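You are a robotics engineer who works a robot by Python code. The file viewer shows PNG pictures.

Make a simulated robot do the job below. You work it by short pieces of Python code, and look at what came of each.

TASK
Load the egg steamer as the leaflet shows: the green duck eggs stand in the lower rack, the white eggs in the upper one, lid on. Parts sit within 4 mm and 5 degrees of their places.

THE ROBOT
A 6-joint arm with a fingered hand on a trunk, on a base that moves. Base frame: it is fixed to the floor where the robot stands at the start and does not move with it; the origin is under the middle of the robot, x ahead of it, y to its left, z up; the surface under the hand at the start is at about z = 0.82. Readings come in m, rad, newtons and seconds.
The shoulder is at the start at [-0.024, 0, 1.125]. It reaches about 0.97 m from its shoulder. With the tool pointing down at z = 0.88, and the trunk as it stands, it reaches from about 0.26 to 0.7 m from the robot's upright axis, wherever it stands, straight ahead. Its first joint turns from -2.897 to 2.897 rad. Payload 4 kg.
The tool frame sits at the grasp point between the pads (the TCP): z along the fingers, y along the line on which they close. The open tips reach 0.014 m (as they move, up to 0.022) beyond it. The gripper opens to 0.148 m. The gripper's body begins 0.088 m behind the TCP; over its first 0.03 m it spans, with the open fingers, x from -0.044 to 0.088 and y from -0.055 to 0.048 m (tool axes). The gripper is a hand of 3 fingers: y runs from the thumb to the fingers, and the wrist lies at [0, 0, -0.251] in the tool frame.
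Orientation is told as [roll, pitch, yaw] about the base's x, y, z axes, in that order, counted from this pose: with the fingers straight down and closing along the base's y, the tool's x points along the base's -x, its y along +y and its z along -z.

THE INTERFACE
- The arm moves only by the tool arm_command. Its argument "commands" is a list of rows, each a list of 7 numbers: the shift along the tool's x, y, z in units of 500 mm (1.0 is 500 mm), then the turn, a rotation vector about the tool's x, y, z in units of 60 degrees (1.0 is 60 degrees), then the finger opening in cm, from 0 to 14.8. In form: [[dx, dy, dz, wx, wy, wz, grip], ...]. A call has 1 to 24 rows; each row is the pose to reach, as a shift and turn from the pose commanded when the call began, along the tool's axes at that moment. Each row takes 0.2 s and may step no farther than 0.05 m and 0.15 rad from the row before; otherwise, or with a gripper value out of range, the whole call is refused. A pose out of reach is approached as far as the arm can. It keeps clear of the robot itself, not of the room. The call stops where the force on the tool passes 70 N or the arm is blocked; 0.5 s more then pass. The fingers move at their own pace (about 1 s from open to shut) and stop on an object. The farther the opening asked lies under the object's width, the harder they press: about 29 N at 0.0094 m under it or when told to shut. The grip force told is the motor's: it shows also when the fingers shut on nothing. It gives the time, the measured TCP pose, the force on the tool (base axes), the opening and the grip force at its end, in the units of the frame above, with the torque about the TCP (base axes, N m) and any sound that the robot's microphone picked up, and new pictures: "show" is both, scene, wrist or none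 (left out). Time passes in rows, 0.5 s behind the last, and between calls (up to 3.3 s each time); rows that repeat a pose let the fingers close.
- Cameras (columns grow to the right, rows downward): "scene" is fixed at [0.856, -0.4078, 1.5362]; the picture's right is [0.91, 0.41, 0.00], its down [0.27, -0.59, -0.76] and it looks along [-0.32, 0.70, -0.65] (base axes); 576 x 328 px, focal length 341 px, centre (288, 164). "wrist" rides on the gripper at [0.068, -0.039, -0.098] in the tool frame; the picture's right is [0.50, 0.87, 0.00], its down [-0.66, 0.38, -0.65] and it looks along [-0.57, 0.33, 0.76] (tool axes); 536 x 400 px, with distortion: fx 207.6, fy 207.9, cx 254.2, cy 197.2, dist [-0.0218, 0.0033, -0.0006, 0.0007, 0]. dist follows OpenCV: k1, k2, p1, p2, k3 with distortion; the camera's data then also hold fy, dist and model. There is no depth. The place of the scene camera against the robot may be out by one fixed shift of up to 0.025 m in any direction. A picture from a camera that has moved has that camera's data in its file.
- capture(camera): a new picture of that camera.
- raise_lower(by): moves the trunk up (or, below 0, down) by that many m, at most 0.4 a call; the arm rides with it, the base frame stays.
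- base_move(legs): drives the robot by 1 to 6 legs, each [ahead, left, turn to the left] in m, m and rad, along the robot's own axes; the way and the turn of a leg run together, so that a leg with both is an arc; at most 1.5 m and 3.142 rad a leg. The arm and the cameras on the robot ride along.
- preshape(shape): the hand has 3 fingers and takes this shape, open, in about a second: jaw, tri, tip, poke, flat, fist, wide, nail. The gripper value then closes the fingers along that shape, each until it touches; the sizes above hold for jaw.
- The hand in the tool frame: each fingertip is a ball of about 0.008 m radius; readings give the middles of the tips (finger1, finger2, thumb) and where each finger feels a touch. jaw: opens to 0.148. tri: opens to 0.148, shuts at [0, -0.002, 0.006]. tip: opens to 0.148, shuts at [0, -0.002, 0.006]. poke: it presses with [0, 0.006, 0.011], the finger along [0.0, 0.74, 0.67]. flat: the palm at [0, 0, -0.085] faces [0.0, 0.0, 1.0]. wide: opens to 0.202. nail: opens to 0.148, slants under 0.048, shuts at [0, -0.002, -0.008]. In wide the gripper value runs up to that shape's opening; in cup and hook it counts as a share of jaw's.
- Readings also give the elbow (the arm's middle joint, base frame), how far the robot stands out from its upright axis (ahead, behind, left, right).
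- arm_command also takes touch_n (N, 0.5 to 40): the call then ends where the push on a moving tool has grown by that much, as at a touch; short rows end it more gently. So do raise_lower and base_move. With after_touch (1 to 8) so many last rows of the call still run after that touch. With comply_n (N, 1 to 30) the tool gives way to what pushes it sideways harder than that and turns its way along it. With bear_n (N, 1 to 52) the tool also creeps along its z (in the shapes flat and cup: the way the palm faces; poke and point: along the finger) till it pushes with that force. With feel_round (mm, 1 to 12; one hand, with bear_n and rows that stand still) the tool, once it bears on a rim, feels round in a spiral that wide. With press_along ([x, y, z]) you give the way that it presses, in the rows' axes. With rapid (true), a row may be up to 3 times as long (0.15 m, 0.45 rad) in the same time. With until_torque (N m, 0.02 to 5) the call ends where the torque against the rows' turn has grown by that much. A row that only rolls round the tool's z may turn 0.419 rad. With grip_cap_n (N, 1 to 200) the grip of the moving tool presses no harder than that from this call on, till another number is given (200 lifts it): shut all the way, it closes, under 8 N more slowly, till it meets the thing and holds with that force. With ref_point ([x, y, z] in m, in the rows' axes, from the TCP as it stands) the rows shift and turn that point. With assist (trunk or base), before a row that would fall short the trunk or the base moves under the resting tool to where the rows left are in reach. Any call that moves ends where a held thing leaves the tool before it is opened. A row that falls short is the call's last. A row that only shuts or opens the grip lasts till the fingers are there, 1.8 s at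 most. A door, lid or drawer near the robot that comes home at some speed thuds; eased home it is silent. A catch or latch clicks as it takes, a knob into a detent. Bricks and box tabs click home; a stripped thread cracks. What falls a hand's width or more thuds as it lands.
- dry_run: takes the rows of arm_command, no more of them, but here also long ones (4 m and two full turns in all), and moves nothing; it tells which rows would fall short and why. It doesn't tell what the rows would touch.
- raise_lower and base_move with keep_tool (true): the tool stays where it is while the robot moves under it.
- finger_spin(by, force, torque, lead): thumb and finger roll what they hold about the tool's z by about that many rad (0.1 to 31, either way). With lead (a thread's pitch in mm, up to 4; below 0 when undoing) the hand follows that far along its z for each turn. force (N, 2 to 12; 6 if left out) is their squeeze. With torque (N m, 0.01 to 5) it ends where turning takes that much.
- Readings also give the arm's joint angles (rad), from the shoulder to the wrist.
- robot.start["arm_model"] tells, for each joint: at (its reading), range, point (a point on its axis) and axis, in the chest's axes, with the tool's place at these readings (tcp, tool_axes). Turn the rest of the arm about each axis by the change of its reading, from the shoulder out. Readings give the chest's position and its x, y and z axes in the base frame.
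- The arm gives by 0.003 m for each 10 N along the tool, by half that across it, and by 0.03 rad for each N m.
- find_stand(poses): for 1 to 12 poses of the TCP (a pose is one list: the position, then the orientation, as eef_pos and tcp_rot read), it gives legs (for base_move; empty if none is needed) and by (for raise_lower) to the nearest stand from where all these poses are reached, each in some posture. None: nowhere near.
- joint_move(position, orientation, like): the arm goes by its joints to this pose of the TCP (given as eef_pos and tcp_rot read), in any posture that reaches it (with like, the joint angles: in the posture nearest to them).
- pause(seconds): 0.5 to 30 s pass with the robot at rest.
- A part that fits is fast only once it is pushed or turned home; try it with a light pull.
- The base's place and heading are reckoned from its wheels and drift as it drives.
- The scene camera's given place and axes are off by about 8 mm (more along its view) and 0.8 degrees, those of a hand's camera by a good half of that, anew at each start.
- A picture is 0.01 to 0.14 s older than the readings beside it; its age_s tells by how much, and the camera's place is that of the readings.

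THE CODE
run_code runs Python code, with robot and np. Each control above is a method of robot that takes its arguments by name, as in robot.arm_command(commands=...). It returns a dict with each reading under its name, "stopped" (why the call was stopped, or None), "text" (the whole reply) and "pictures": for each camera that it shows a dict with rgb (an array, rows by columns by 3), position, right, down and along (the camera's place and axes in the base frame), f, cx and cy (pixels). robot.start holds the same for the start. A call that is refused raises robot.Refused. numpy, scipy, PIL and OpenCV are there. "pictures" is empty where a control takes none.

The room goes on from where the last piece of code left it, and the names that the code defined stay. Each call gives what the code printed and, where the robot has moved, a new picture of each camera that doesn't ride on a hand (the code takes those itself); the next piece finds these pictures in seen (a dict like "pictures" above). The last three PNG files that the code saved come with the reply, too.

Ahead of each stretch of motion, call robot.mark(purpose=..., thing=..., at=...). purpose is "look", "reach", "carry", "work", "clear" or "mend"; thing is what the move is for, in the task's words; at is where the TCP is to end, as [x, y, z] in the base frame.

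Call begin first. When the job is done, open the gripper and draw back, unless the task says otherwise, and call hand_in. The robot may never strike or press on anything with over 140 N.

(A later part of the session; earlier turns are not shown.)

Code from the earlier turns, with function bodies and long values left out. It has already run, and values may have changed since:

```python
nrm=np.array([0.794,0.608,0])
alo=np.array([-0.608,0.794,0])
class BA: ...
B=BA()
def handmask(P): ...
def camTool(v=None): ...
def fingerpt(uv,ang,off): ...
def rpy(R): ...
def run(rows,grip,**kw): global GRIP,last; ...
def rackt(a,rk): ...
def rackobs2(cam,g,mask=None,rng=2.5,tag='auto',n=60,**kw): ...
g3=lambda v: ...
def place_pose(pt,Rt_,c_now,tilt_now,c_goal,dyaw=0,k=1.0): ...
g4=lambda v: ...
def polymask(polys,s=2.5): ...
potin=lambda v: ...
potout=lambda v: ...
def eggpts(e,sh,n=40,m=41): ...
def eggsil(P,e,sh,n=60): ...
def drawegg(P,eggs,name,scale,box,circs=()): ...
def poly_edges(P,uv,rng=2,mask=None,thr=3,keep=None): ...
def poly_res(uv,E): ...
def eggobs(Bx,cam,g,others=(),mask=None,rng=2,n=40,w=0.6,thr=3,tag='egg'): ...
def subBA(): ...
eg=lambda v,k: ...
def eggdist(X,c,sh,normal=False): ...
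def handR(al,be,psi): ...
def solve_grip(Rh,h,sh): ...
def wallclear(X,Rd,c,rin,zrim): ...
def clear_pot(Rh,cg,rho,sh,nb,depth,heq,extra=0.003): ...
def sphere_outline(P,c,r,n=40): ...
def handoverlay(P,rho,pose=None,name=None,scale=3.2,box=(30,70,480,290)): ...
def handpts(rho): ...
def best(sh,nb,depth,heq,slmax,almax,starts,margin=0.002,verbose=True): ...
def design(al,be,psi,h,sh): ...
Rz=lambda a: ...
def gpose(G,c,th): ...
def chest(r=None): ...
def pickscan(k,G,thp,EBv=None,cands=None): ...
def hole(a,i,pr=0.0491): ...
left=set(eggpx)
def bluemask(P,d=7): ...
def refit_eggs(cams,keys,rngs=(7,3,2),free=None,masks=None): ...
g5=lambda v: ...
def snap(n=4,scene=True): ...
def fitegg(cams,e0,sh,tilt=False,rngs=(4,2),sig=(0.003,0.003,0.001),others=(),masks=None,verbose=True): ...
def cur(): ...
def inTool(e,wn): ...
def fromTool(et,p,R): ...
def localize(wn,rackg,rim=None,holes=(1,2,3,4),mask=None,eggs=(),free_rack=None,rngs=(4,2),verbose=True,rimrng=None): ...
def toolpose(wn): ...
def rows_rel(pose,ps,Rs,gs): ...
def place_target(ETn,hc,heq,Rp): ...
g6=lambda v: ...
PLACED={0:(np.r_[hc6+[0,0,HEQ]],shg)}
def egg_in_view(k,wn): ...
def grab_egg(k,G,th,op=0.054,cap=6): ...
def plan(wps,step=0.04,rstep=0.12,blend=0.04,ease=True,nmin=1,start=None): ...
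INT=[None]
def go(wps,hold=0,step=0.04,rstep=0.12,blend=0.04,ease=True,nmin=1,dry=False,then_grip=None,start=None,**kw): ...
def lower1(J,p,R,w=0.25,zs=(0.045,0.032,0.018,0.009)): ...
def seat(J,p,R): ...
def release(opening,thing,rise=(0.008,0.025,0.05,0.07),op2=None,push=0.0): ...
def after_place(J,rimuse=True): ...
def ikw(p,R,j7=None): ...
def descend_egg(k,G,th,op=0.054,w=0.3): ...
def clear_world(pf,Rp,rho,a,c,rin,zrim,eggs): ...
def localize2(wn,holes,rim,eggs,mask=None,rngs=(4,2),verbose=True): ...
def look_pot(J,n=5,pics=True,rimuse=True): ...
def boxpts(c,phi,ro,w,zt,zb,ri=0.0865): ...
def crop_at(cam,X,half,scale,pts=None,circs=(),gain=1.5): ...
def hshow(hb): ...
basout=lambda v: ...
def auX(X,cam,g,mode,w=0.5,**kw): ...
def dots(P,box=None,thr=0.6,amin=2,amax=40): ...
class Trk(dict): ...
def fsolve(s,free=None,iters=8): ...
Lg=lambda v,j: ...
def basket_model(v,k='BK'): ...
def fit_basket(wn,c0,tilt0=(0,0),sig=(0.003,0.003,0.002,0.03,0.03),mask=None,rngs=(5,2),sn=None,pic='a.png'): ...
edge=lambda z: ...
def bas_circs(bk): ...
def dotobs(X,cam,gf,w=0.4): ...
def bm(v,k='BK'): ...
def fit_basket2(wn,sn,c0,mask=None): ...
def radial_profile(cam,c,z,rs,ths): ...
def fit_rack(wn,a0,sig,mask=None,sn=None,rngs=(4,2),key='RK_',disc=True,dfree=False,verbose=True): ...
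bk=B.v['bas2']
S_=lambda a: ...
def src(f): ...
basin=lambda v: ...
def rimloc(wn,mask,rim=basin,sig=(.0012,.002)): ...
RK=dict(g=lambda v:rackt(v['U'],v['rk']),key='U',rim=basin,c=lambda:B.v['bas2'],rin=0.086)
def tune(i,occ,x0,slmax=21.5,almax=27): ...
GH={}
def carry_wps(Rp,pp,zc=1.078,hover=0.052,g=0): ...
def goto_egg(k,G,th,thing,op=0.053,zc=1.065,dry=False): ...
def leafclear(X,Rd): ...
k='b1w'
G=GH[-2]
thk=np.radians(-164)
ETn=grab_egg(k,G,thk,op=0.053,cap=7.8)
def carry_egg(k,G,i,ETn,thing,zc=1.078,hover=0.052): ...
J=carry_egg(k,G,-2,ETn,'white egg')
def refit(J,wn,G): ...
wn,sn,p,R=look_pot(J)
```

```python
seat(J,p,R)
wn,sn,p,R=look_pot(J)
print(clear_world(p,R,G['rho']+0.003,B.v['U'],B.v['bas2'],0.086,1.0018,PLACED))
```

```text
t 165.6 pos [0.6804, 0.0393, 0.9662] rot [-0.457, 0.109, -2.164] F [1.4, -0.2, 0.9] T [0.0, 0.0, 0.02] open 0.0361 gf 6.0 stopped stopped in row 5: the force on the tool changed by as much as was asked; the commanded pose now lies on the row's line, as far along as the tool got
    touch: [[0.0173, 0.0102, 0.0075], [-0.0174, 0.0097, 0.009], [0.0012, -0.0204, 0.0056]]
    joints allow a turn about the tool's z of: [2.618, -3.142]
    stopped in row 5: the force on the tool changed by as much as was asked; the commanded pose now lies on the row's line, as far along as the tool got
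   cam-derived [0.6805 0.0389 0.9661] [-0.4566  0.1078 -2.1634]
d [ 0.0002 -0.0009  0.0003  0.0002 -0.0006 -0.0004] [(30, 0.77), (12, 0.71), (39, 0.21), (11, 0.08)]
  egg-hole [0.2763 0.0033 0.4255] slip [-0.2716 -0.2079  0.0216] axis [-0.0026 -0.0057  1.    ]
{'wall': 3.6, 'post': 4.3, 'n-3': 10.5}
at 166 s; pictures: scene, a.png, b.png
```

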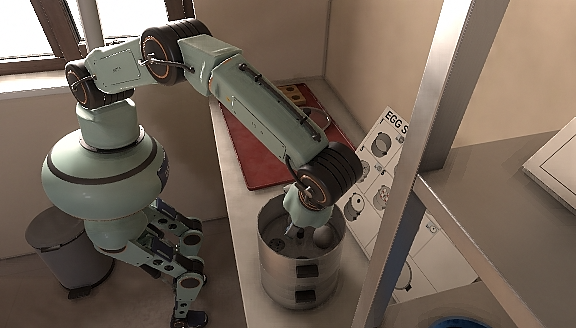

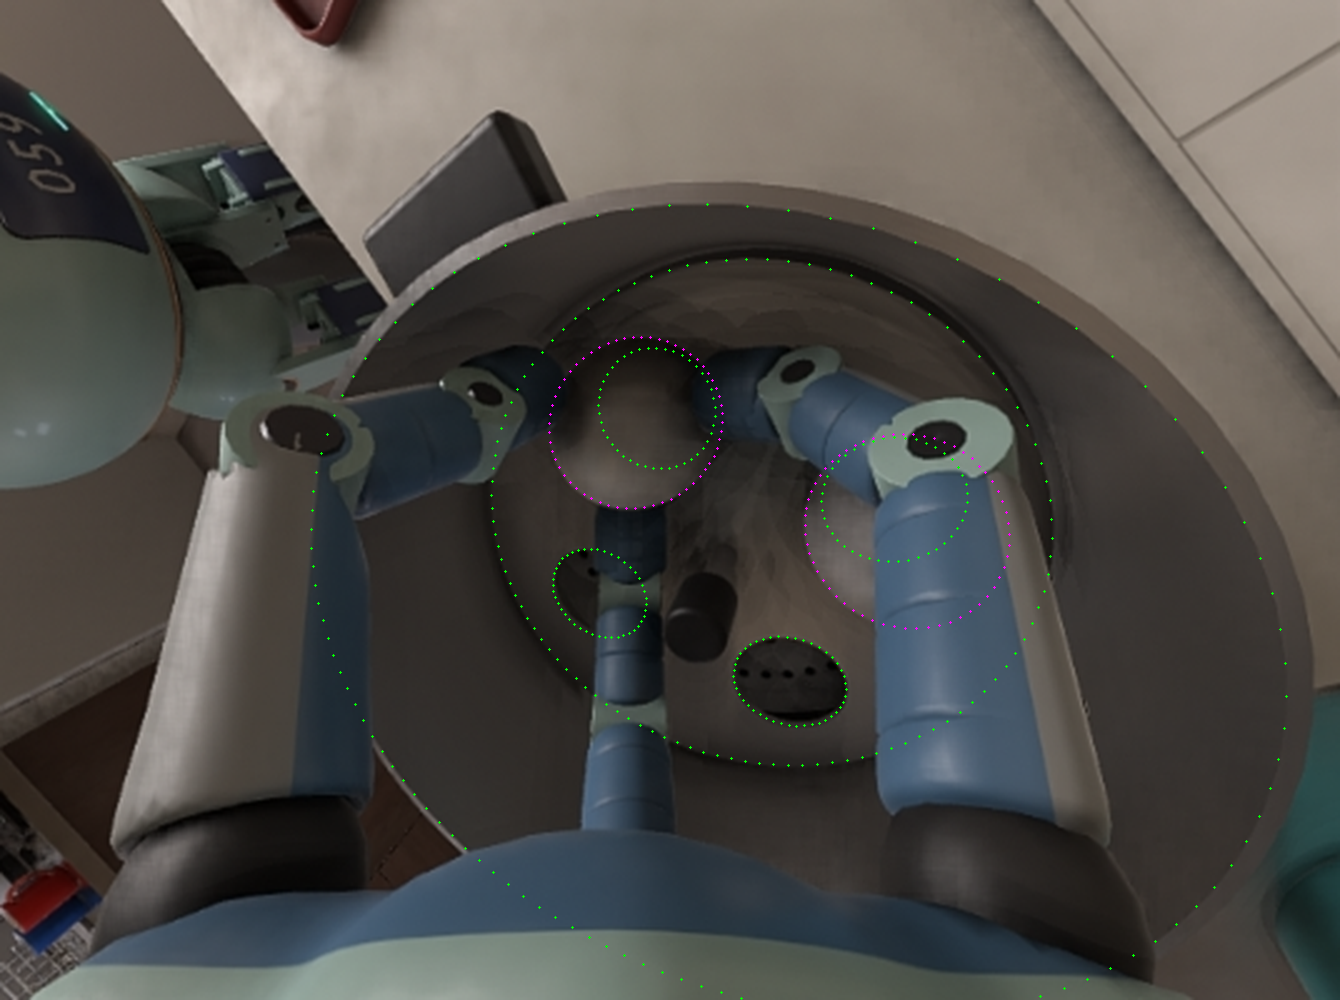

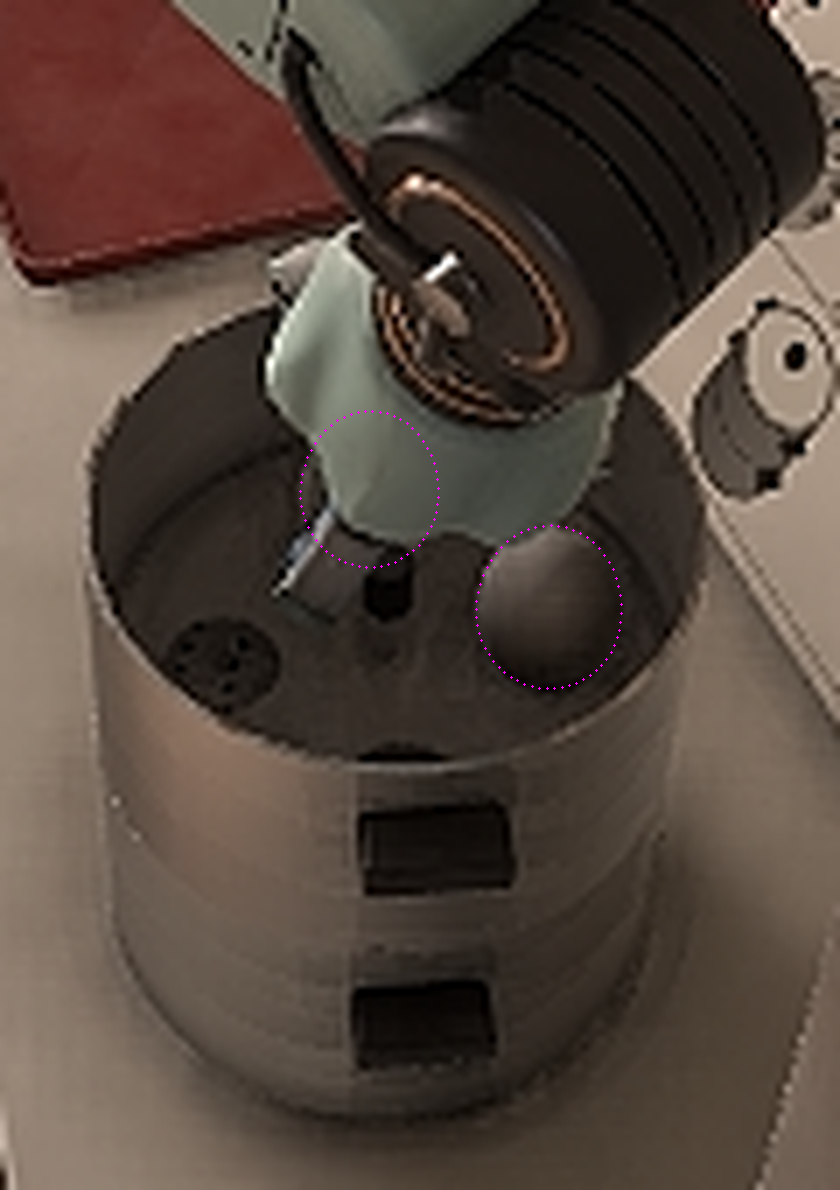

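```python
release(0.0435,'white egg',rise=(0.008,0.025,0.055,0.085),op2=0.05,push=0.0004)
wn,sn=after_place(J)
print('f3w'); _=pickscan('f3w',GH[-1],0,B.v,np.radians(np.arange(-150,-85,10)))
print('f1w'); _=pickscan('f1w',GH[-1],0,B.v,np.radians(np.arange(-150,-85,10)))
print('last f3w'); _=pickscan('f3w',GH[0],0,B.v,np.radians(np.arange(-80,10,15)))
print('last f1w'); _=pickscan('f1w',GH[0],0,B.v,np.radians(np.arange(-80,10,15)))
```

```text
t 167.8 pos [0.6788, 0.04, 1.0505] rot [-0.455, 0.109, -2.164] F [0.1, 0.2, -0.1] T [-0.06, 0.0, 0.01] open 0.0495 gf 0.0 stopped None
    joints allow a turn about the tool's z of: [2.618, -3.142]
   cam-derived [0.6783 0.0391 1.0505] [-0.4548  0.1076 -2.1635]
d [ 0.0012 -0.0001  0.0006  0.      0.0011  0.0001] [(30, 0.13), (6, 0.11), (49, 0.55)] [ 0.7004  0.0016  0.9329 -1.0571  0.     -0.    ]
  rack off centre [-0.2998 -0.2794]
  egg -3 off [ 0.3 -0.7 -0.5] tilt [-3.6 -3.8] +- [3.9 4.4]
  egg -2 off [ 0.1 -0.  -0.2] tilt [3.2 0.8] +- [2.2 3.2]
f3w
    th -150 clear 50.0 wall 0.097 q [-0.5   1.21  0.    0.59  0.06  1.68  0.13] err 0.0 elbow hi 0.49
    th -140 clear 50.0 wall 0.077 q [-0.52  1.24  0.    0.53 -0.01  1.72 -0.01] err 0.0 elbow hi 0.41
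    th -130 clear 50.0 wall 0.059 q [-0.55  1.25  0.    0.51 -0.08  1.73 -0.14] err 0.0 elbow hi 0.39
    th -120 clear 50.0 wall 0.042 q [-0.58  1.23  0.    0.55 -0.15  1.71 -0.28] err 0.0 elbow hi 0.45
    th -110 clear 50.0 wall 0.028 q [-0.61  1.2   0.    0.63 -0.22  1.65 -0.41] err 0.0 elbow hi 0.55
    th -100 clear 50.0 wall 0.017 q [-0.64  1.15  0.    0.73 -0.28  1.58 -0.53] err 0.0 elbow hi 0.66
    th -90 clear 50.0 wall 0.009 q [-0.66  1.11  0.    0.83 -0.35  1.5  -0.64] err 0.0 elbow hi 0.78
f1w
    th -150 clear 50.0 wall 0.11 q [-0.59  0.8   0.    1.49  0.09  1.19  0.18] err 0.0 elbow hi 1.46
    th -140 clear 50.0 wall 0.09 q [-0.62  0.81  0.    1.47  0.02  1.22  0.08] err 0.0 elbow hi 1.43
    th -130 clear 50.0 wall 0.072 q [-0.66  0.82  0.    1.45 -0.05  1.23 -0.02] err 0.0 elbow hi 1.42
    th -120 clear 48.7 wall 0.056 q [-0.69  0.82  0.    1.45 -0.12  1.24 -0.12] err 0.0 elbow hi 1.42
    th -110 clear 50.0 wall 0.042 q [-0.73  0.82  0.    1.47 -0.19  1.23 -0.22] err 0.0 elbow hi 1.44
    th -100 clear 50.0 wall 0.031 q [-0.76  0.81  0.    1.49 -0.26  1.2  -0.31] err 0.0 elbow hi 1.46
    th -90 clear 50.0 wall 0.023 q [-0.79  0.79  0.    1.53 -0.33  1.17 -0.41] err 0.0 elbow hi 1.5
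last f3w
    th -80 clear 50.0 wall 0.056 q [-0.58  1.09  0.    0.83 -0.15  1.48  0.05] err 0.0 elbow hi 0.76
    th -65 clear 50.0 wall 0.041 q [-0.62  1.06  0.    0.9  -0.23  1.43 -0.14] err 0.0 elbow hi 0.83
    th -50 clear 50.0 wall 0.031 q [-0.65  1.01  0.    1.   -0.31  1.34 -0.33] err 0.0 elbow hi 0.94
    th -35 clear 50.0 wall 0.027 q [-0.67  0.96  0.    1.12 -0.39  1.23 -0.5 ] err 0.0 elbow hi 1.07
    th -20 clear 50.0 wall 0.03 q [-0.69  0.9   0.    1.25 -0.47  1.11 -0.67] err 0.0 elbow hi 1.2
    th -5 clear 50.0 wall 0.04 q [-0.71  0.84  0.    1.37 -0.56  0.97 -0.83] err 0.0 elbow hi 1.33
last f1w
    th -80 clear 50.0 wall 0.069 q [-0.69  0.75  0.    1.56 -0.13  1.1   0.21] err 0.0 elbow hi 1.52
    th -65 clear 50.0 wall 0.054 q [-0.74  0.75  0.    1.58 -0.22  1.08  0.05] err 0.0 elbow hi 1.54
    th -50 clear 50.0 wall 0.044 q [-0.78  0.73  0.    1.63 -0.32  1.04 -0.1 ] err 0.0 elbow hi 1.59
    th -35 clear 50.0 wall 0.041 q [-0.82  0.7   0.    1.69 -0.42  0.98 -0.24] err 0.0 elbow hi 1.65
    th -20 clear 50.0 wall 0.044 q [-0.85  0.67  0.    1.77 -0.53  0.9  -0.38] err 0.0 elbow hi 1.73
    th -5 clear 50.0 wall 0.053 q [-0.87  0.64  0.    1.86 -0.65  0.81 -0.51] err 0.0 elbow hi 1.82
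at 168 s; pictures: scene, a.png, b.png
```

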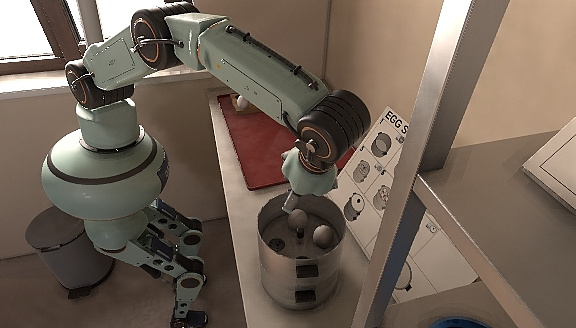

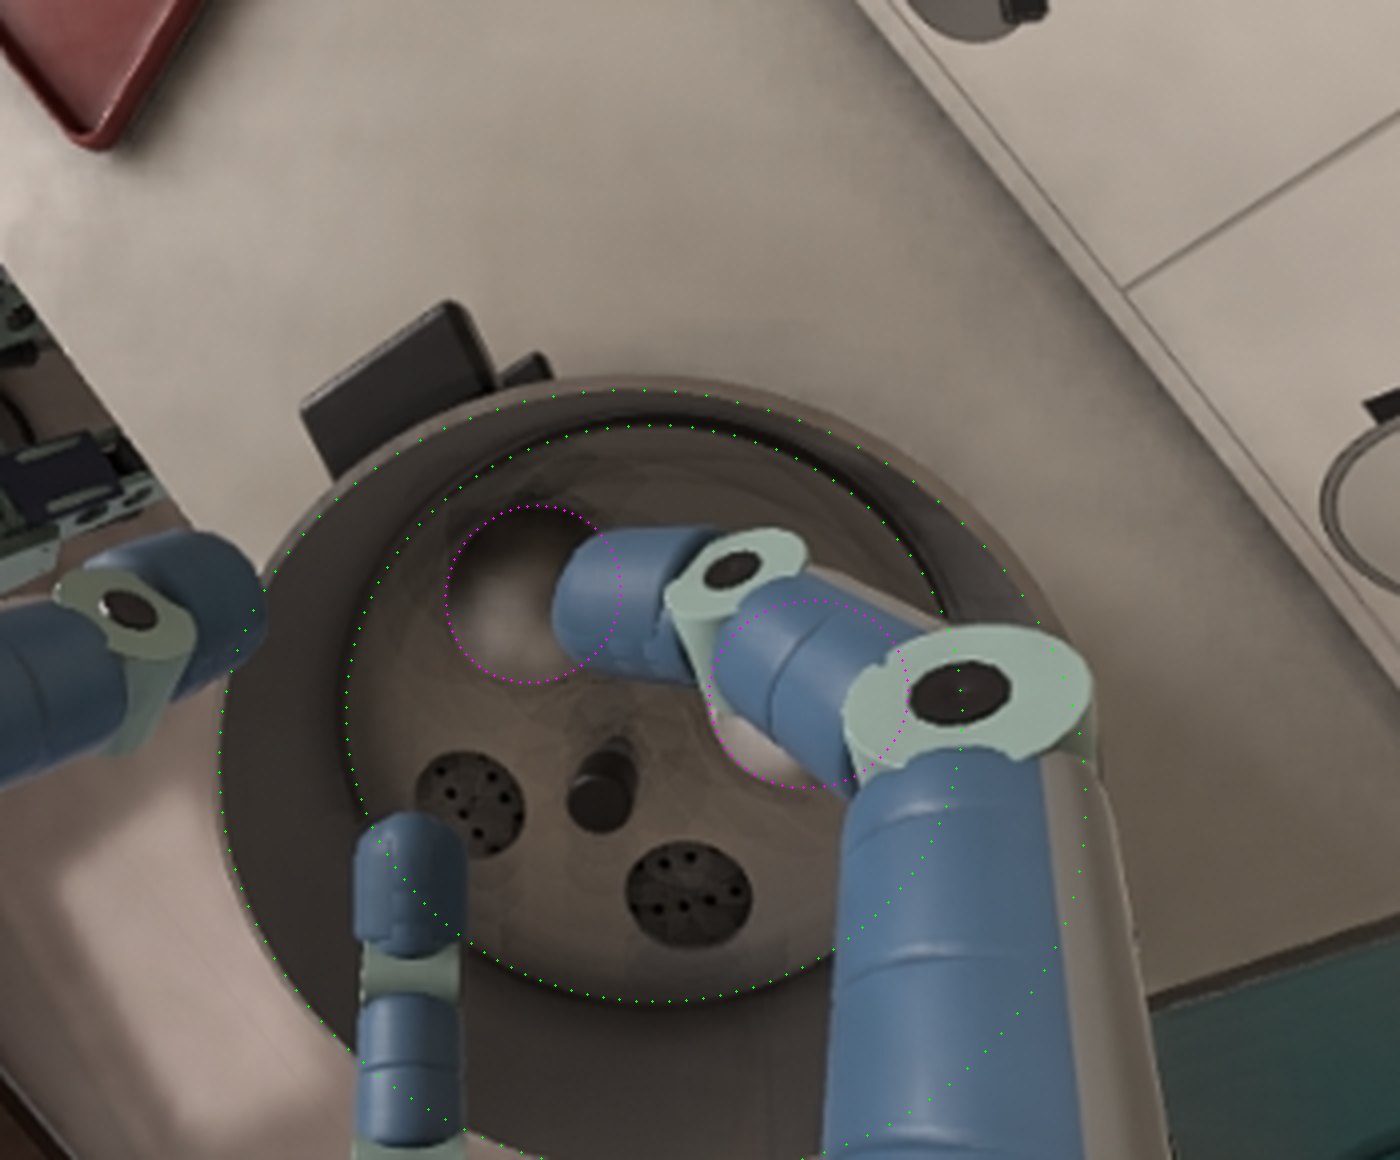

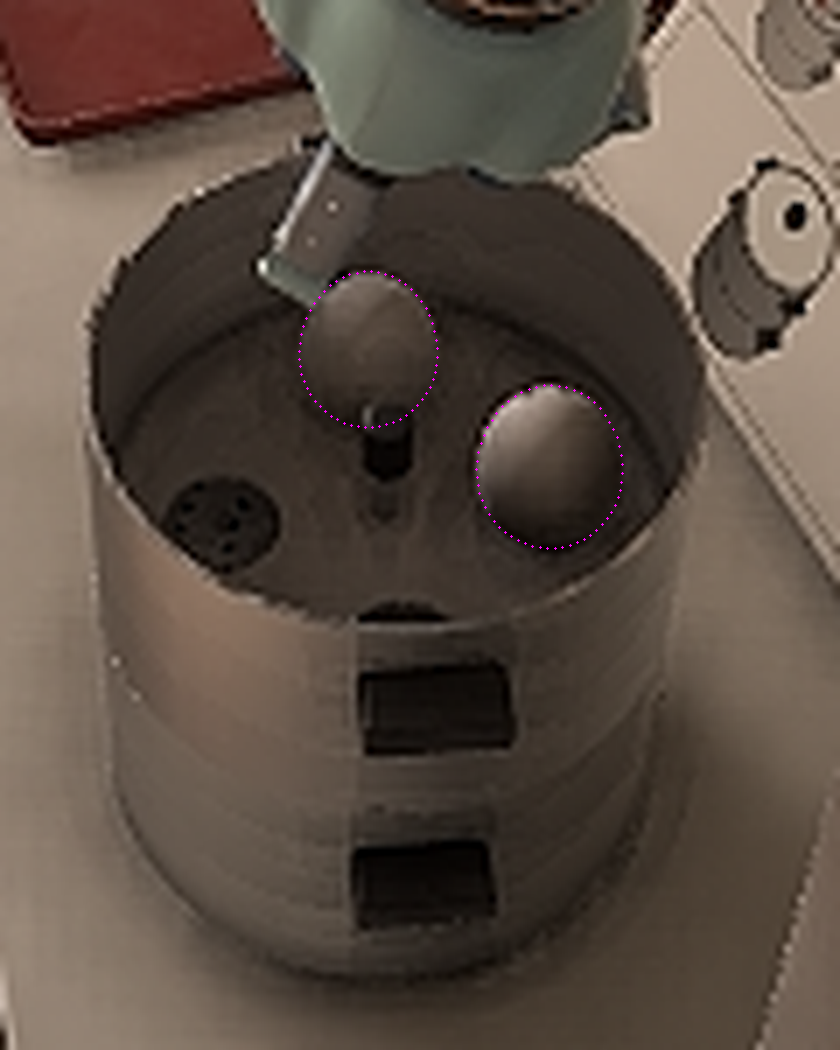

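```python
VIEWS=['W60','S60',wn,sn]
k='f1w'; G=GH[-1]; thk=np.radians(-132)
goto_egg(k,G,thk,'white egg',dry=True)
pg,Rg=gpose(G,eg(B.v,k)[0],thk); P_,Rd_,_=handpts(0.035); X=P_@Rg.T+pg; print('u min',(X@nrm-Rd_).min(), 'cam u,v',X[-7]@nrm,X[-7]@alo)
```

```text
turn [ -3.4576  -0.5296 108.71  ] [-0.65  0.82  0.    1.45 -0.03  1.23  0.  ]
[0.665 0.055 1.055] [0.87 0.8  0.   0.94 0.32 1.73 0.25] rim 0.028 wall 0.838 leaf 0.197
[0.641 0.083 1.061] [0.82 0.71 0.   1.08 0.29 1.68 0.18] rim 0.035 wall 0.803 leaf 0.199
[0.611 0.119 1.065] [0.74 0.61 0.   1.24 0.26 1.62 0.11] rim 0.039 wall 0.75 leaf 0.198
[0.58  0.155 1.064] [0.66 0.53 0.   1.38 0.23 1.57 0.07] rim 0.125 wall 0.695 leaf 0.197
[0.55  0.191 1.059] [0.57 0.46 0.   1.5  0.2  1.51 0.03] rim 9.0 wall 0.642 leaf 0.194
[0.519 0.226 1.051] [0.46 0.42 0.   1.59 0.17 1.46 0.  ] rim 9.0 wall 0.589 leaf 0.201
[0.489 0.261 1.043] [ 0.35  0.38  0.    1.67  0.15  1.41 -0.01] rim 9.0 wall 0.538 leaf 0.208
[0.459 0.297 1.034] [ 0.23  0.36  0.    1.73  0.13  1.37 -0.02] rim 9.0 wall 0.487 leaf 0.221
[0.429 0.332 1.025] [ 0.11  0.35  0.    1.76  0.11  1.34 -0.01] rim 9.0 wall 0.437 leaf 0.241
[0.399 0.368 1.017] [-0.02  0.36  0.    1.78  0.09  1.32 -0.01] rim 9.0 wall 0.388 leaf 0.264
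[0.369 0.403 1.008] [-0.15  0.38  0.    1.77  0.07  1.3   0.  ] rim 9.0 wall 0.34 leaf 0.296
[0.339 0.438 1.   ] [-0.27  0.42  0.    1.74  0.04  1.3   0.01] rim 9.0 wall 0.293 leaf 0.334
[0.309 0.474 0.991] [-0.39  0.47  0.    1.69  0.02  1.31  0.01] rim 9.0 wall 0.237 leaf 0.377
[0.279 0.509 0.983] [-0.5   0.53  0.    1.62 -0.    1.33  0.01] rim 9.0 wall 0.176 leaf 0.423
[0.251 0.542 0.965] [-0.59  0.61  0.    1.54 -0.03  1.35 -0.01] rim 9.0 wall 0.119 leaf 0.468
[0.236 0.56  0.941] [-0.63  0.68  0.    1.49 -0.03  1.33 -0.  ] rim 9.0 wall 0.093 leaf 0.489
[0.229 0.568 0.926] [-0.65  0.72  0.    1.47 -0.03  1.32  0.  ] rim 9.0 wall 0.08 leaf 0.499
[0.226 0.571 0.921] [-0.66  0.74  0.    1.46 -0.03  1.31  0.  ] rim 9.0 wall 0.076 leaf 0.503
18 every row is in reach
u min 0.4758562134703849 cam u,v 0.495856213470385 0.374815509280301
at 168 s; pictures: scene
```

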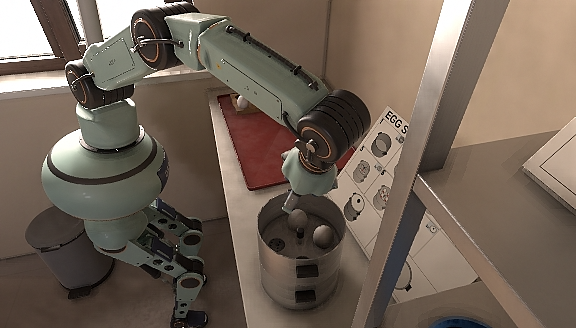

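```python
goto_egg(k,G,thk,'white egg')
ETn=grab_egg(k,G,thk,op=0.053,cap=7.8)
```

```text
turn [ -3.4576  -0.5296 108.71  ] [-0.65  0.82  0.    1.45 -0.03  1.23  0.  ]
18 every row is in reach
t 171.7 pos [0.2271, 0.5717, 0.924] rot [-0.461, 0.057, -0.267] F [0.2, 0.3, -0.4] T [-0.02, 0.01, -0.02] open 0.0529 gf 0.1 stopped None
    joints allow a turn about the tool's z of: [2.967, -2.967]
   cam-derived [0.2267 0.5713 0.9239] [-0.4599  0.0574 -0.2659]
[-0.654, 0.731, 0.0, 1.456, -0.03, 1.311, 0.0]
egg [ 0.2227  0.564   0.8551 -0.     -0.    ] +- [0.0002 0.0002 0.0005 0.0001 0.0001] [('W69', 44, 0.1)]
  vs model [-0.899  -1.8525 -0.4172]
  move [ -1.2739  -1.4428 -50.7247] vs intended [ 0.3748 -0.4097  3.3076]
t 173.0 pos [0.2267, 0.5685, 0.875] rot [-0.471, 0.06, -0.267] F [-0.1, 0.0, 0.4] T [-0.01, -0.01, 0.0] open 0.0529 gf 0.0 stopped None
    joints allow a turn about the tool's z of: [2.967, -2.967]
   cam-derived [0.2262 0.5685 0.8747] [-0.4712  0.0596 -0.2665]
egg [ 0.2233  0.5647  0.8543 -0.      0.    ] +- [0.0002 0.0001 0.0003 0.0001 0.0001] [('W70', 54, 0.12)]
  to go [-0.0986  1.5536 -2.1218] rot err [-0.288   0.2521  0.0501]
t 174.5 pos [0.2254, 0.5708, 0.8733] rot [-0.471, 0.06, -0.267] F [0.6, 0.6, 0.1] T [0.02, 0.03, -0.02] open 0.0363 gf 5.1 stopped None
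    mean force: [0.24, 0.15, 0.08]
    touch: [[0.0187, 0.0102, 0.0088], [-0.0173, 0.0127, 0.0079], [0.0005, -0.0199, 0.0065]]
    joints allow a turn about the tool's z of: [2.967, -2.967]
   cam-derived [0.2258 0.5706 0.8728] [-0.471   0.0586 -0.2662]
egg [ 0.2238  0.565   0.8544 -0.     -0.    ] +- [0.0002 0.0001 0.0004 0.0001 0.0001] [('W71', 40, 0.13)]
egg [ 0.2237  0.565   0.8546 -0.0055 -0.0091] +- [0.0002 0.0002 0.0006 0.0314 0.0324] [('W71', 40, 0.12)]
  in tool (array([0.    , 0.003 , 0.0186]), array([ 0.0572, -0.4531, -0.8896])) design [-0.0002  0.0029  0.0188] tilt [-0.3137 -0.5212]
at 175 s; pictures: scene, a.png, b.png
```

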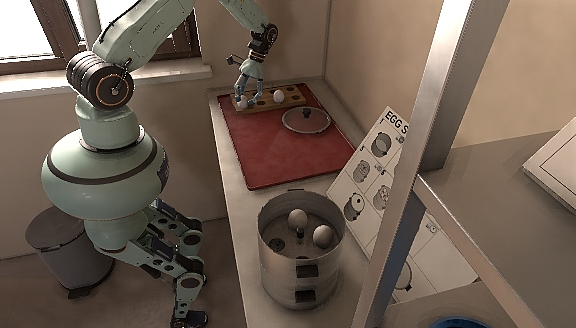

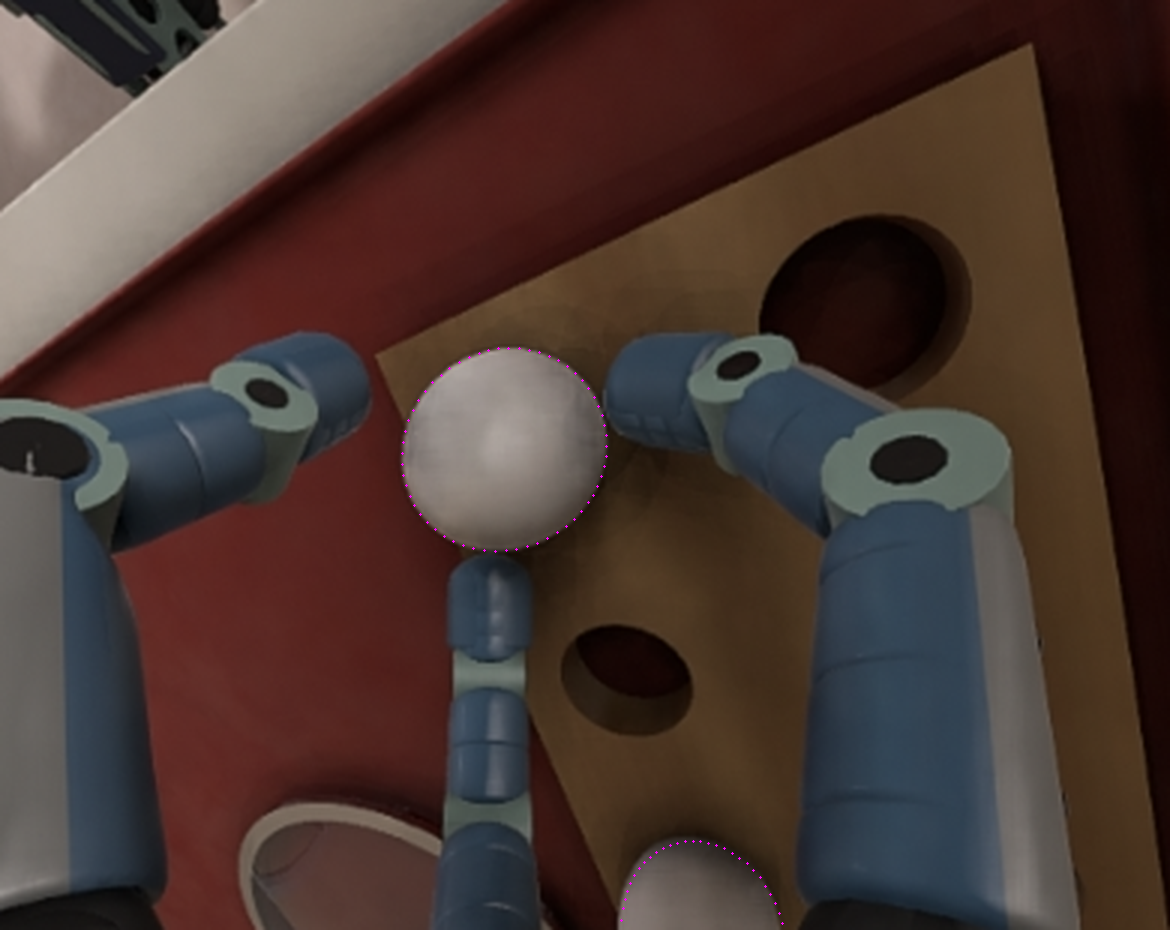

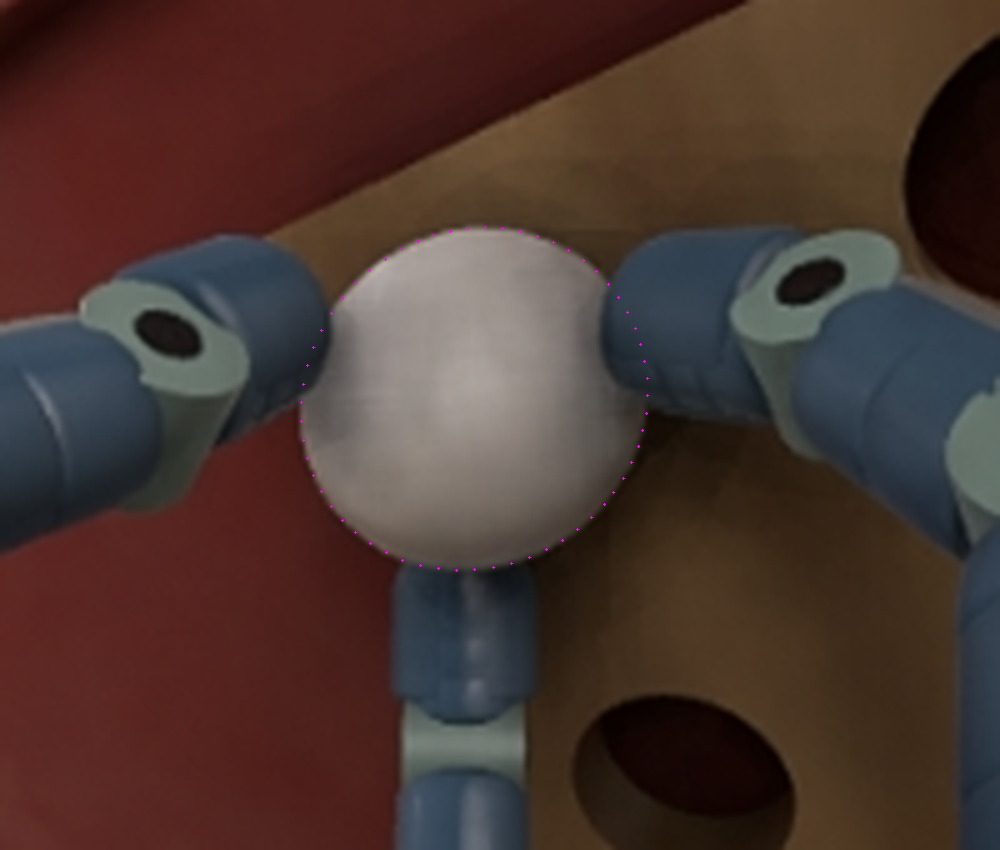

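```python
J=carry_egg(k,G,-1,ETn,'white egg',hover=0.054)
wn,sn,p,R=look_pot(J); VIEWS+=[wn,sn]
print('vs intended',(p-INT[0])*1000)
```

```text
q place [ 0.72  0.8   0.    1.2  -0.3   1.34 -0.97] [{'wall': 5.0, 'post': 2.7, 'n-3': 22.1, 'n-2': 10.7}, {'wall': 2.4, 'post': 4.0, 'n-3': 21.3, 'n-2': 10.5}]
min rim/leaf/wall [0.014  0.2271 0.0757] [0.0456 0.0319 0.0354 0.0209 0.0144 0.014 ]
21 every row is in reach
t 179.1 pos [0.6609, -0.0195, 1.0179] rot [-0.462, 0.06, -0.591] F [-0.3, 0.6, -0.4] T [-0.01, 0.0, -0.01] open 0.0378 gf 5.0 stopped None
    touch: [[0.0178, 0.0108, 0.007], [-0.0169, 0.0122, 0.0081], [-0.0003, -0.018, 0.0058]]
    joints allow a turn about the tool's z of: [4.014, -1.92]
   cam-derived [ 0.6614 -0.0199  1.0177] [-0.4616  0.0596 -0.5909]
d [ 0.0006 -0.0004 -0.0001  0.0001  0.0005 -0.0001] [(5, 0.14), (4, 0.05), (51, 0.74), (27, 0.52)]
  egg-hole [-0.5285 -0.592  51.7929] slip [-0.2957  0.6722  0.1784] axis [-0.0037 -0.0097  0.9999]
vs intended [-0.23   -1.3641 -2.3632]
at 179 s; pictures: scene, a.png, b.png
```

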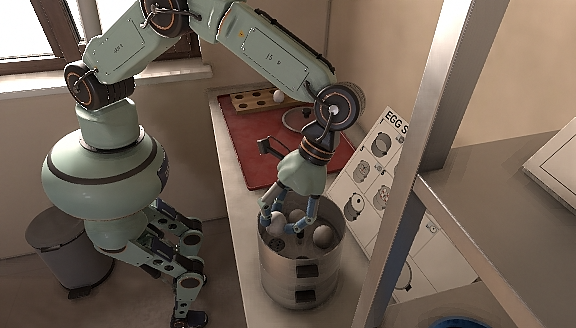

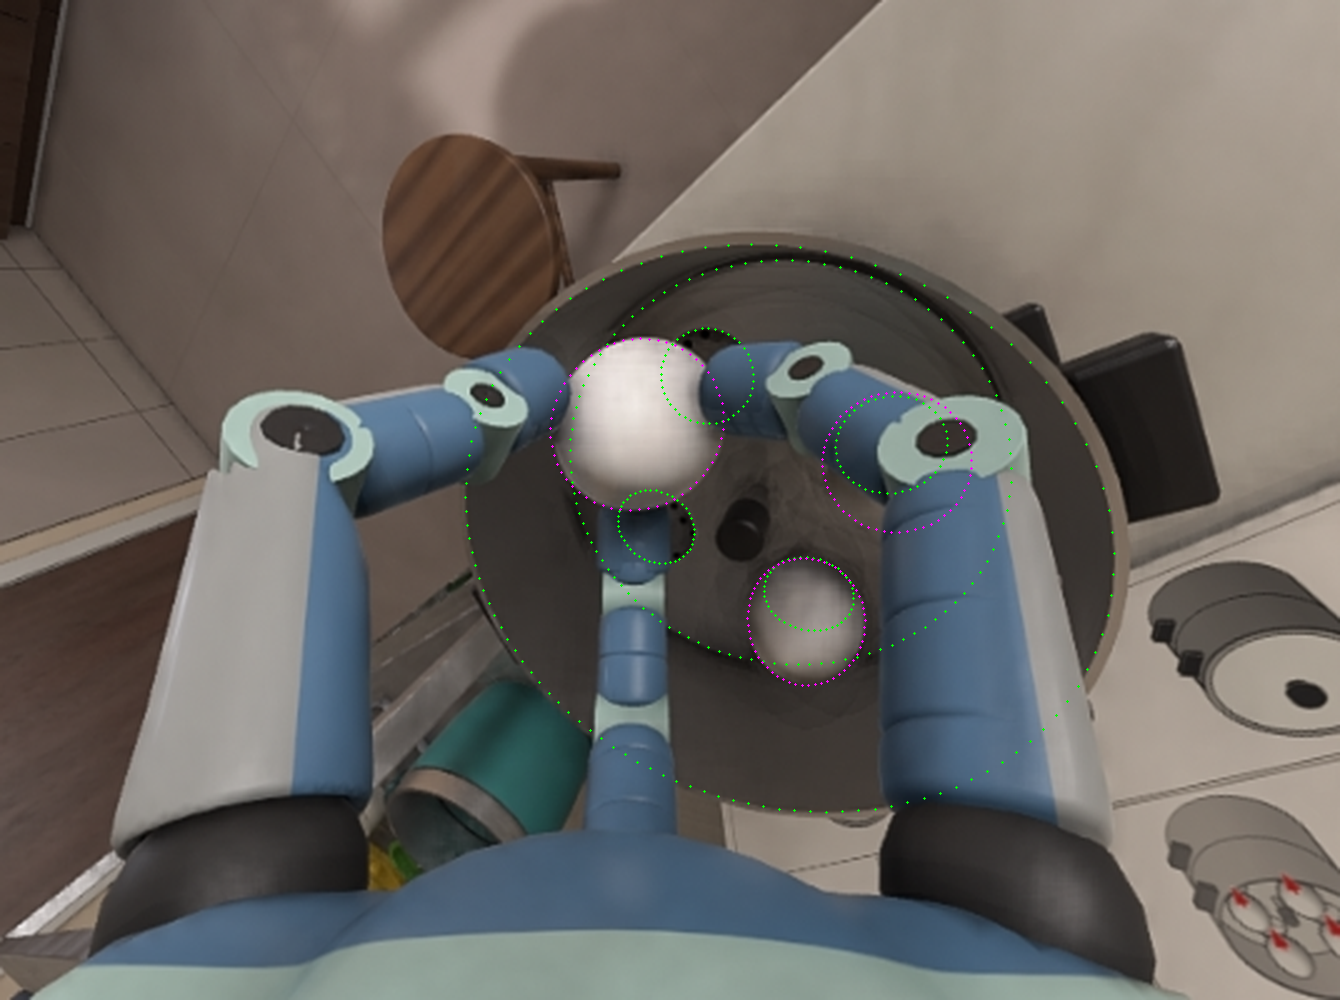

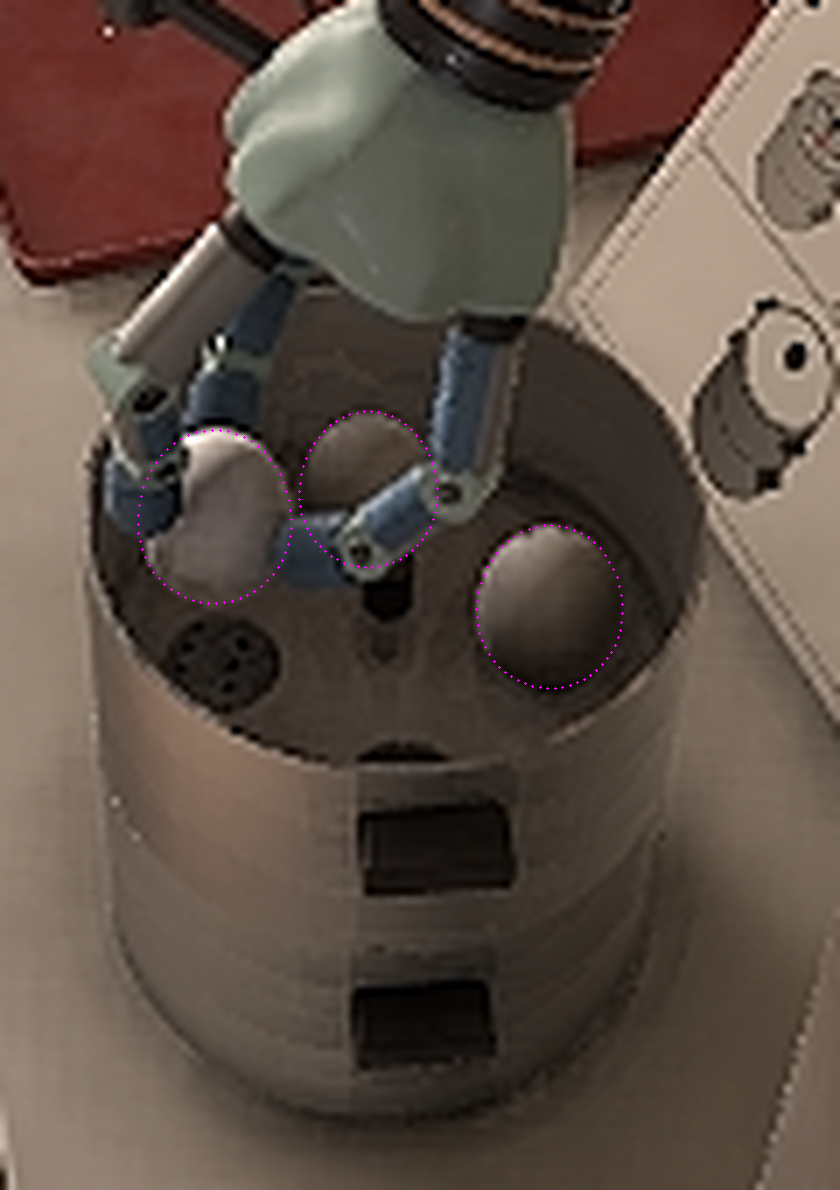

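```python
refit(J,wn,G)
lower1(J,p,R,zs=(0.045,0.032,0.018,0.011,0.009))
wn,sn,p,R=look_pot(J); VIEWS+=[wn,sn]
print(clear_world(p,R,G['rho'],B.v['U'],B.v['bas2'],0.086,1.0018,PLACED))
```

```text
egg [ 0.6571 -0.0232  0.9993 -0.0253  0.0421] +- [0.0001 0.0002 0.0006 0.0343 0.034 ] [('W72', 35, 0.11)]
ET [0.0006 0.0033 0.0183] tilt [-1.4502  2.413 ] [1.967  1.9495] [{'wall': 4.8, 'post': 3.4, 'n-3': 22.3, 'n-2': 10.8}, {'wall': 2.2, 'post': 4.7, 'n-3': 21.6, 'n-2': 10.5}]
t 180.5 pos [0.6623, -0.0174, 0.9739] rot [-0.469, 0.054, -0.591] F [0.0, 0.9, 0.2] T [-0.01, -0.02, 0.01] open 0.0378 gf 5.2 stopped None
    touch: [[0.0179, 0.0108, 0.0074], [-0.0173, 0.012, 0.0085], [-0.0009, -0.0195, 0.006]]
    joints allow a turn about the tool's z of: [3.84, -1.92]
   cam-derived [ 0.6627 -0.0182  0.9735] [-0.4681  0.0524 -0.5914]
d [ 0.0001 -0.0003 -0.0009 -0.0006 -0.0003 -0.0001] [(9, 0.54), (45, 0.93), (35, 1.0), (8, 0.13)]
  egg-hole [0.7562 0.4054 8.1008] slip [ 0.1393  0.0351 -0.2801] axis [-0.0081  0.0006  1.    ]
{'wall': 5.5, 'post': 3.4, 'n-3': 26.9, 'n-2': 14.1}
at 181 s; pictures: scene, a.png, b.png
```

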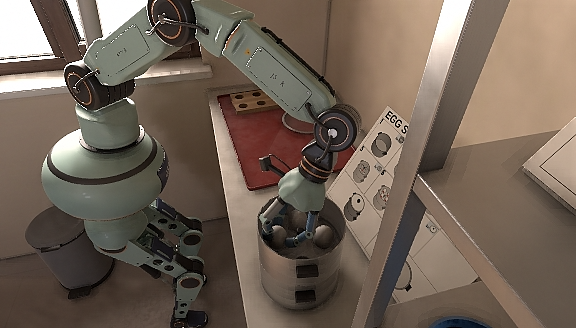

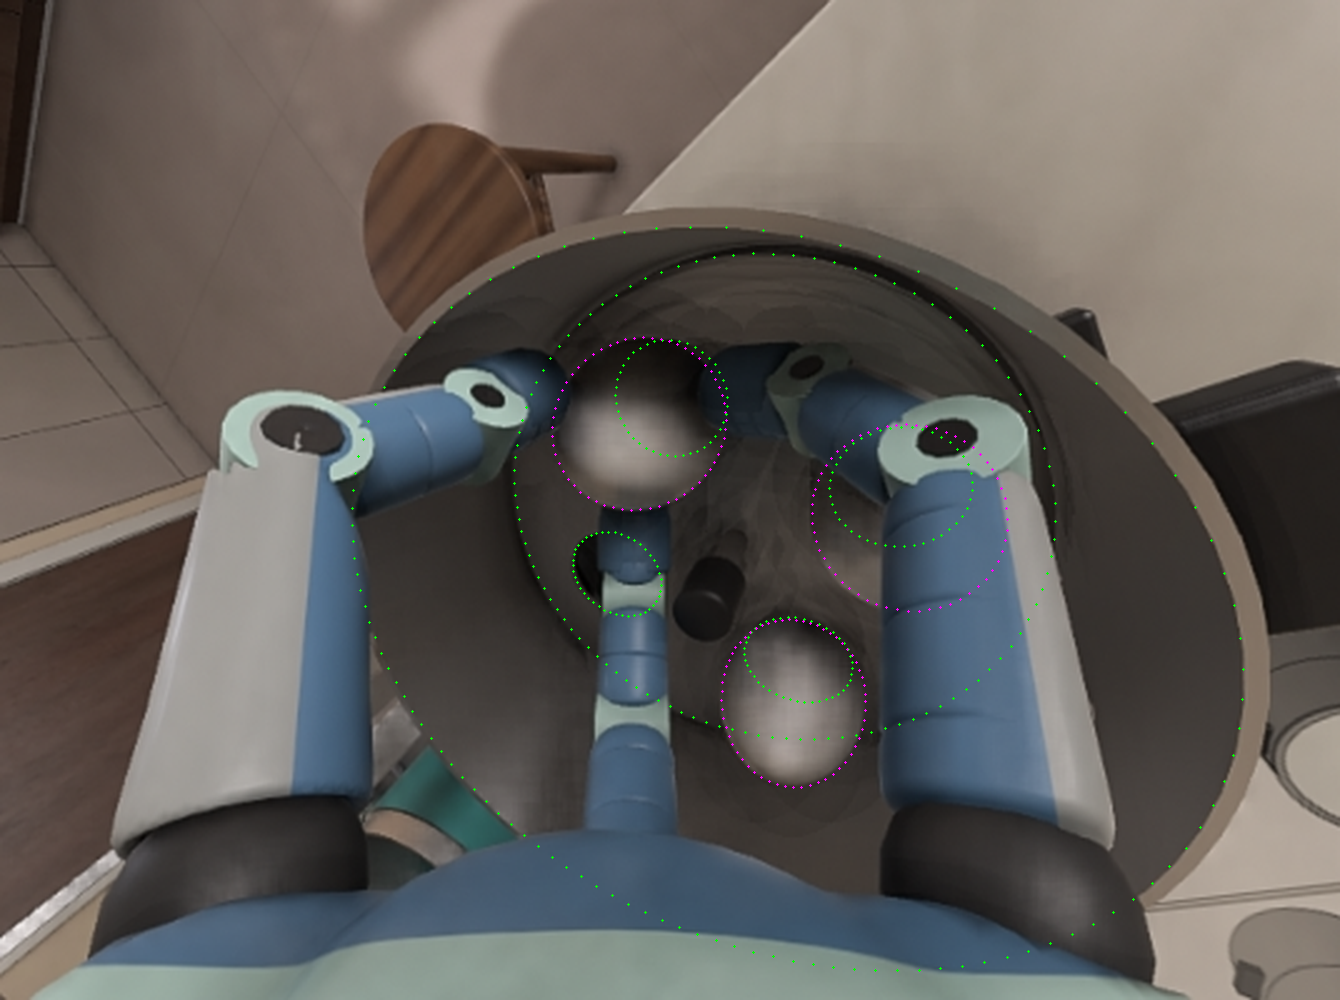

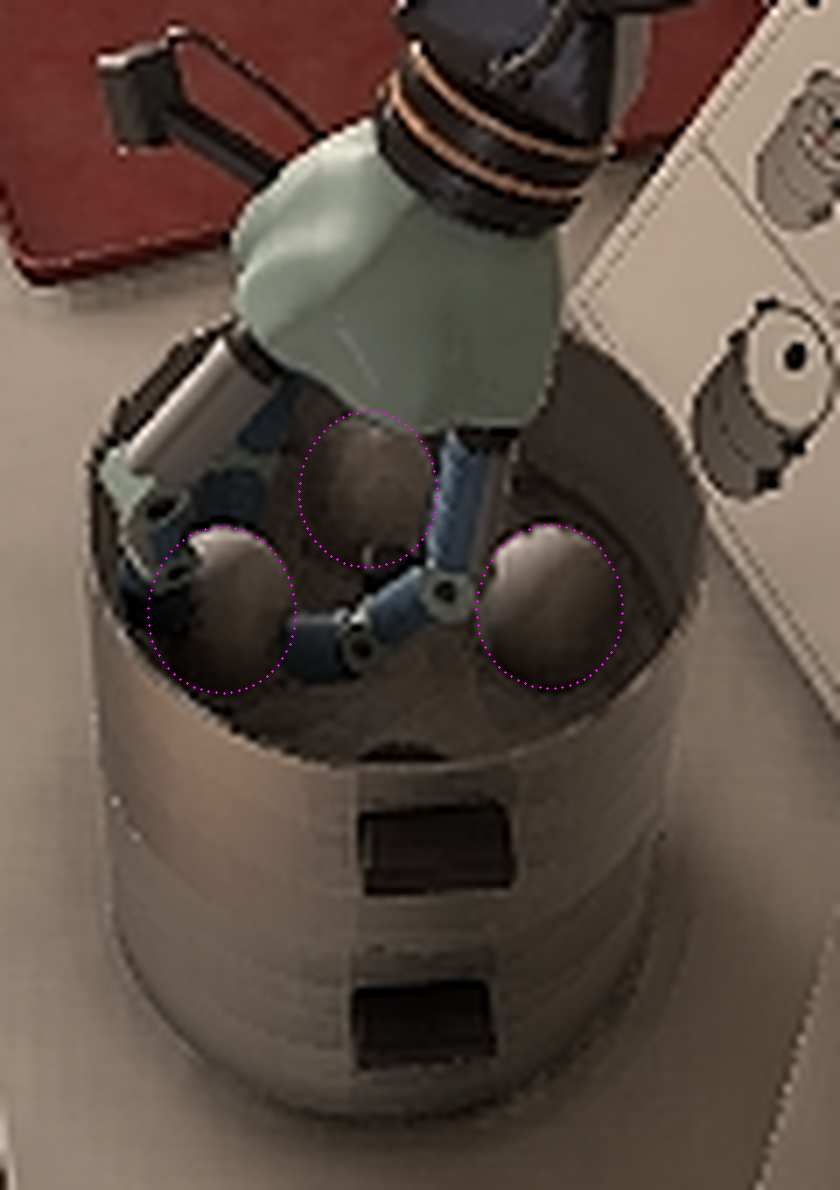

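```python
seat(J,p,R)
wn,sn,p,R=look_pot(J); VIEWS+=[wn,sn]
print(clear_world(p,R,G['rho']+0.003,B.v['U'],B.v['bas2'],0.086,1.0018,PLACED))
```

```text
t 182.1 pos [0.6615, -0.019, 0.9666] rot [-0.465, 0.06, -0.593] F [0.0, 0.2, 0.2] T [0.02, 0.0, 0.01] open 0.0384 gf 6.5 stopped stopped in row 5: the force on the tool changed by as much as was asked; the commanded pose now lies on the row's line, as far along as the tool got
    touch: [[0.0186, 0.0101, 0.0062], [-0.017, 0.0118, 0.009], [0.0, -0.0193, 0.0061]]
    joints allow a turn about the tool's z of: [3.84, -1.92]
    stopped in row 5: the force on the tool changed by as much as was asked; the commanded pose now lies on the row's line, as far along as the tool got
   cam-derived [ 0.6623 -0.0193  0.9665] [-0.4635  0.0585 -0.5919]
d [ 0.0007 -0.0008 -0.0009 -0.0004  0.0001 -0.0002] [(11, 0.41), (36, 1.58), (33, 0.91), (4, 0.22)]
  egg-hole [0.1216 0.2738 1.1998] slip [ 0.1202 -0.0588 -0.0033] axis [-0.0055 -0.0075  1.    ]
{'wall': 2.3, 'post': 4.5, 'n-3': 22.2, 'n-2': 11.0}
at 182 s; pictures: scene, a.png, b.png
```

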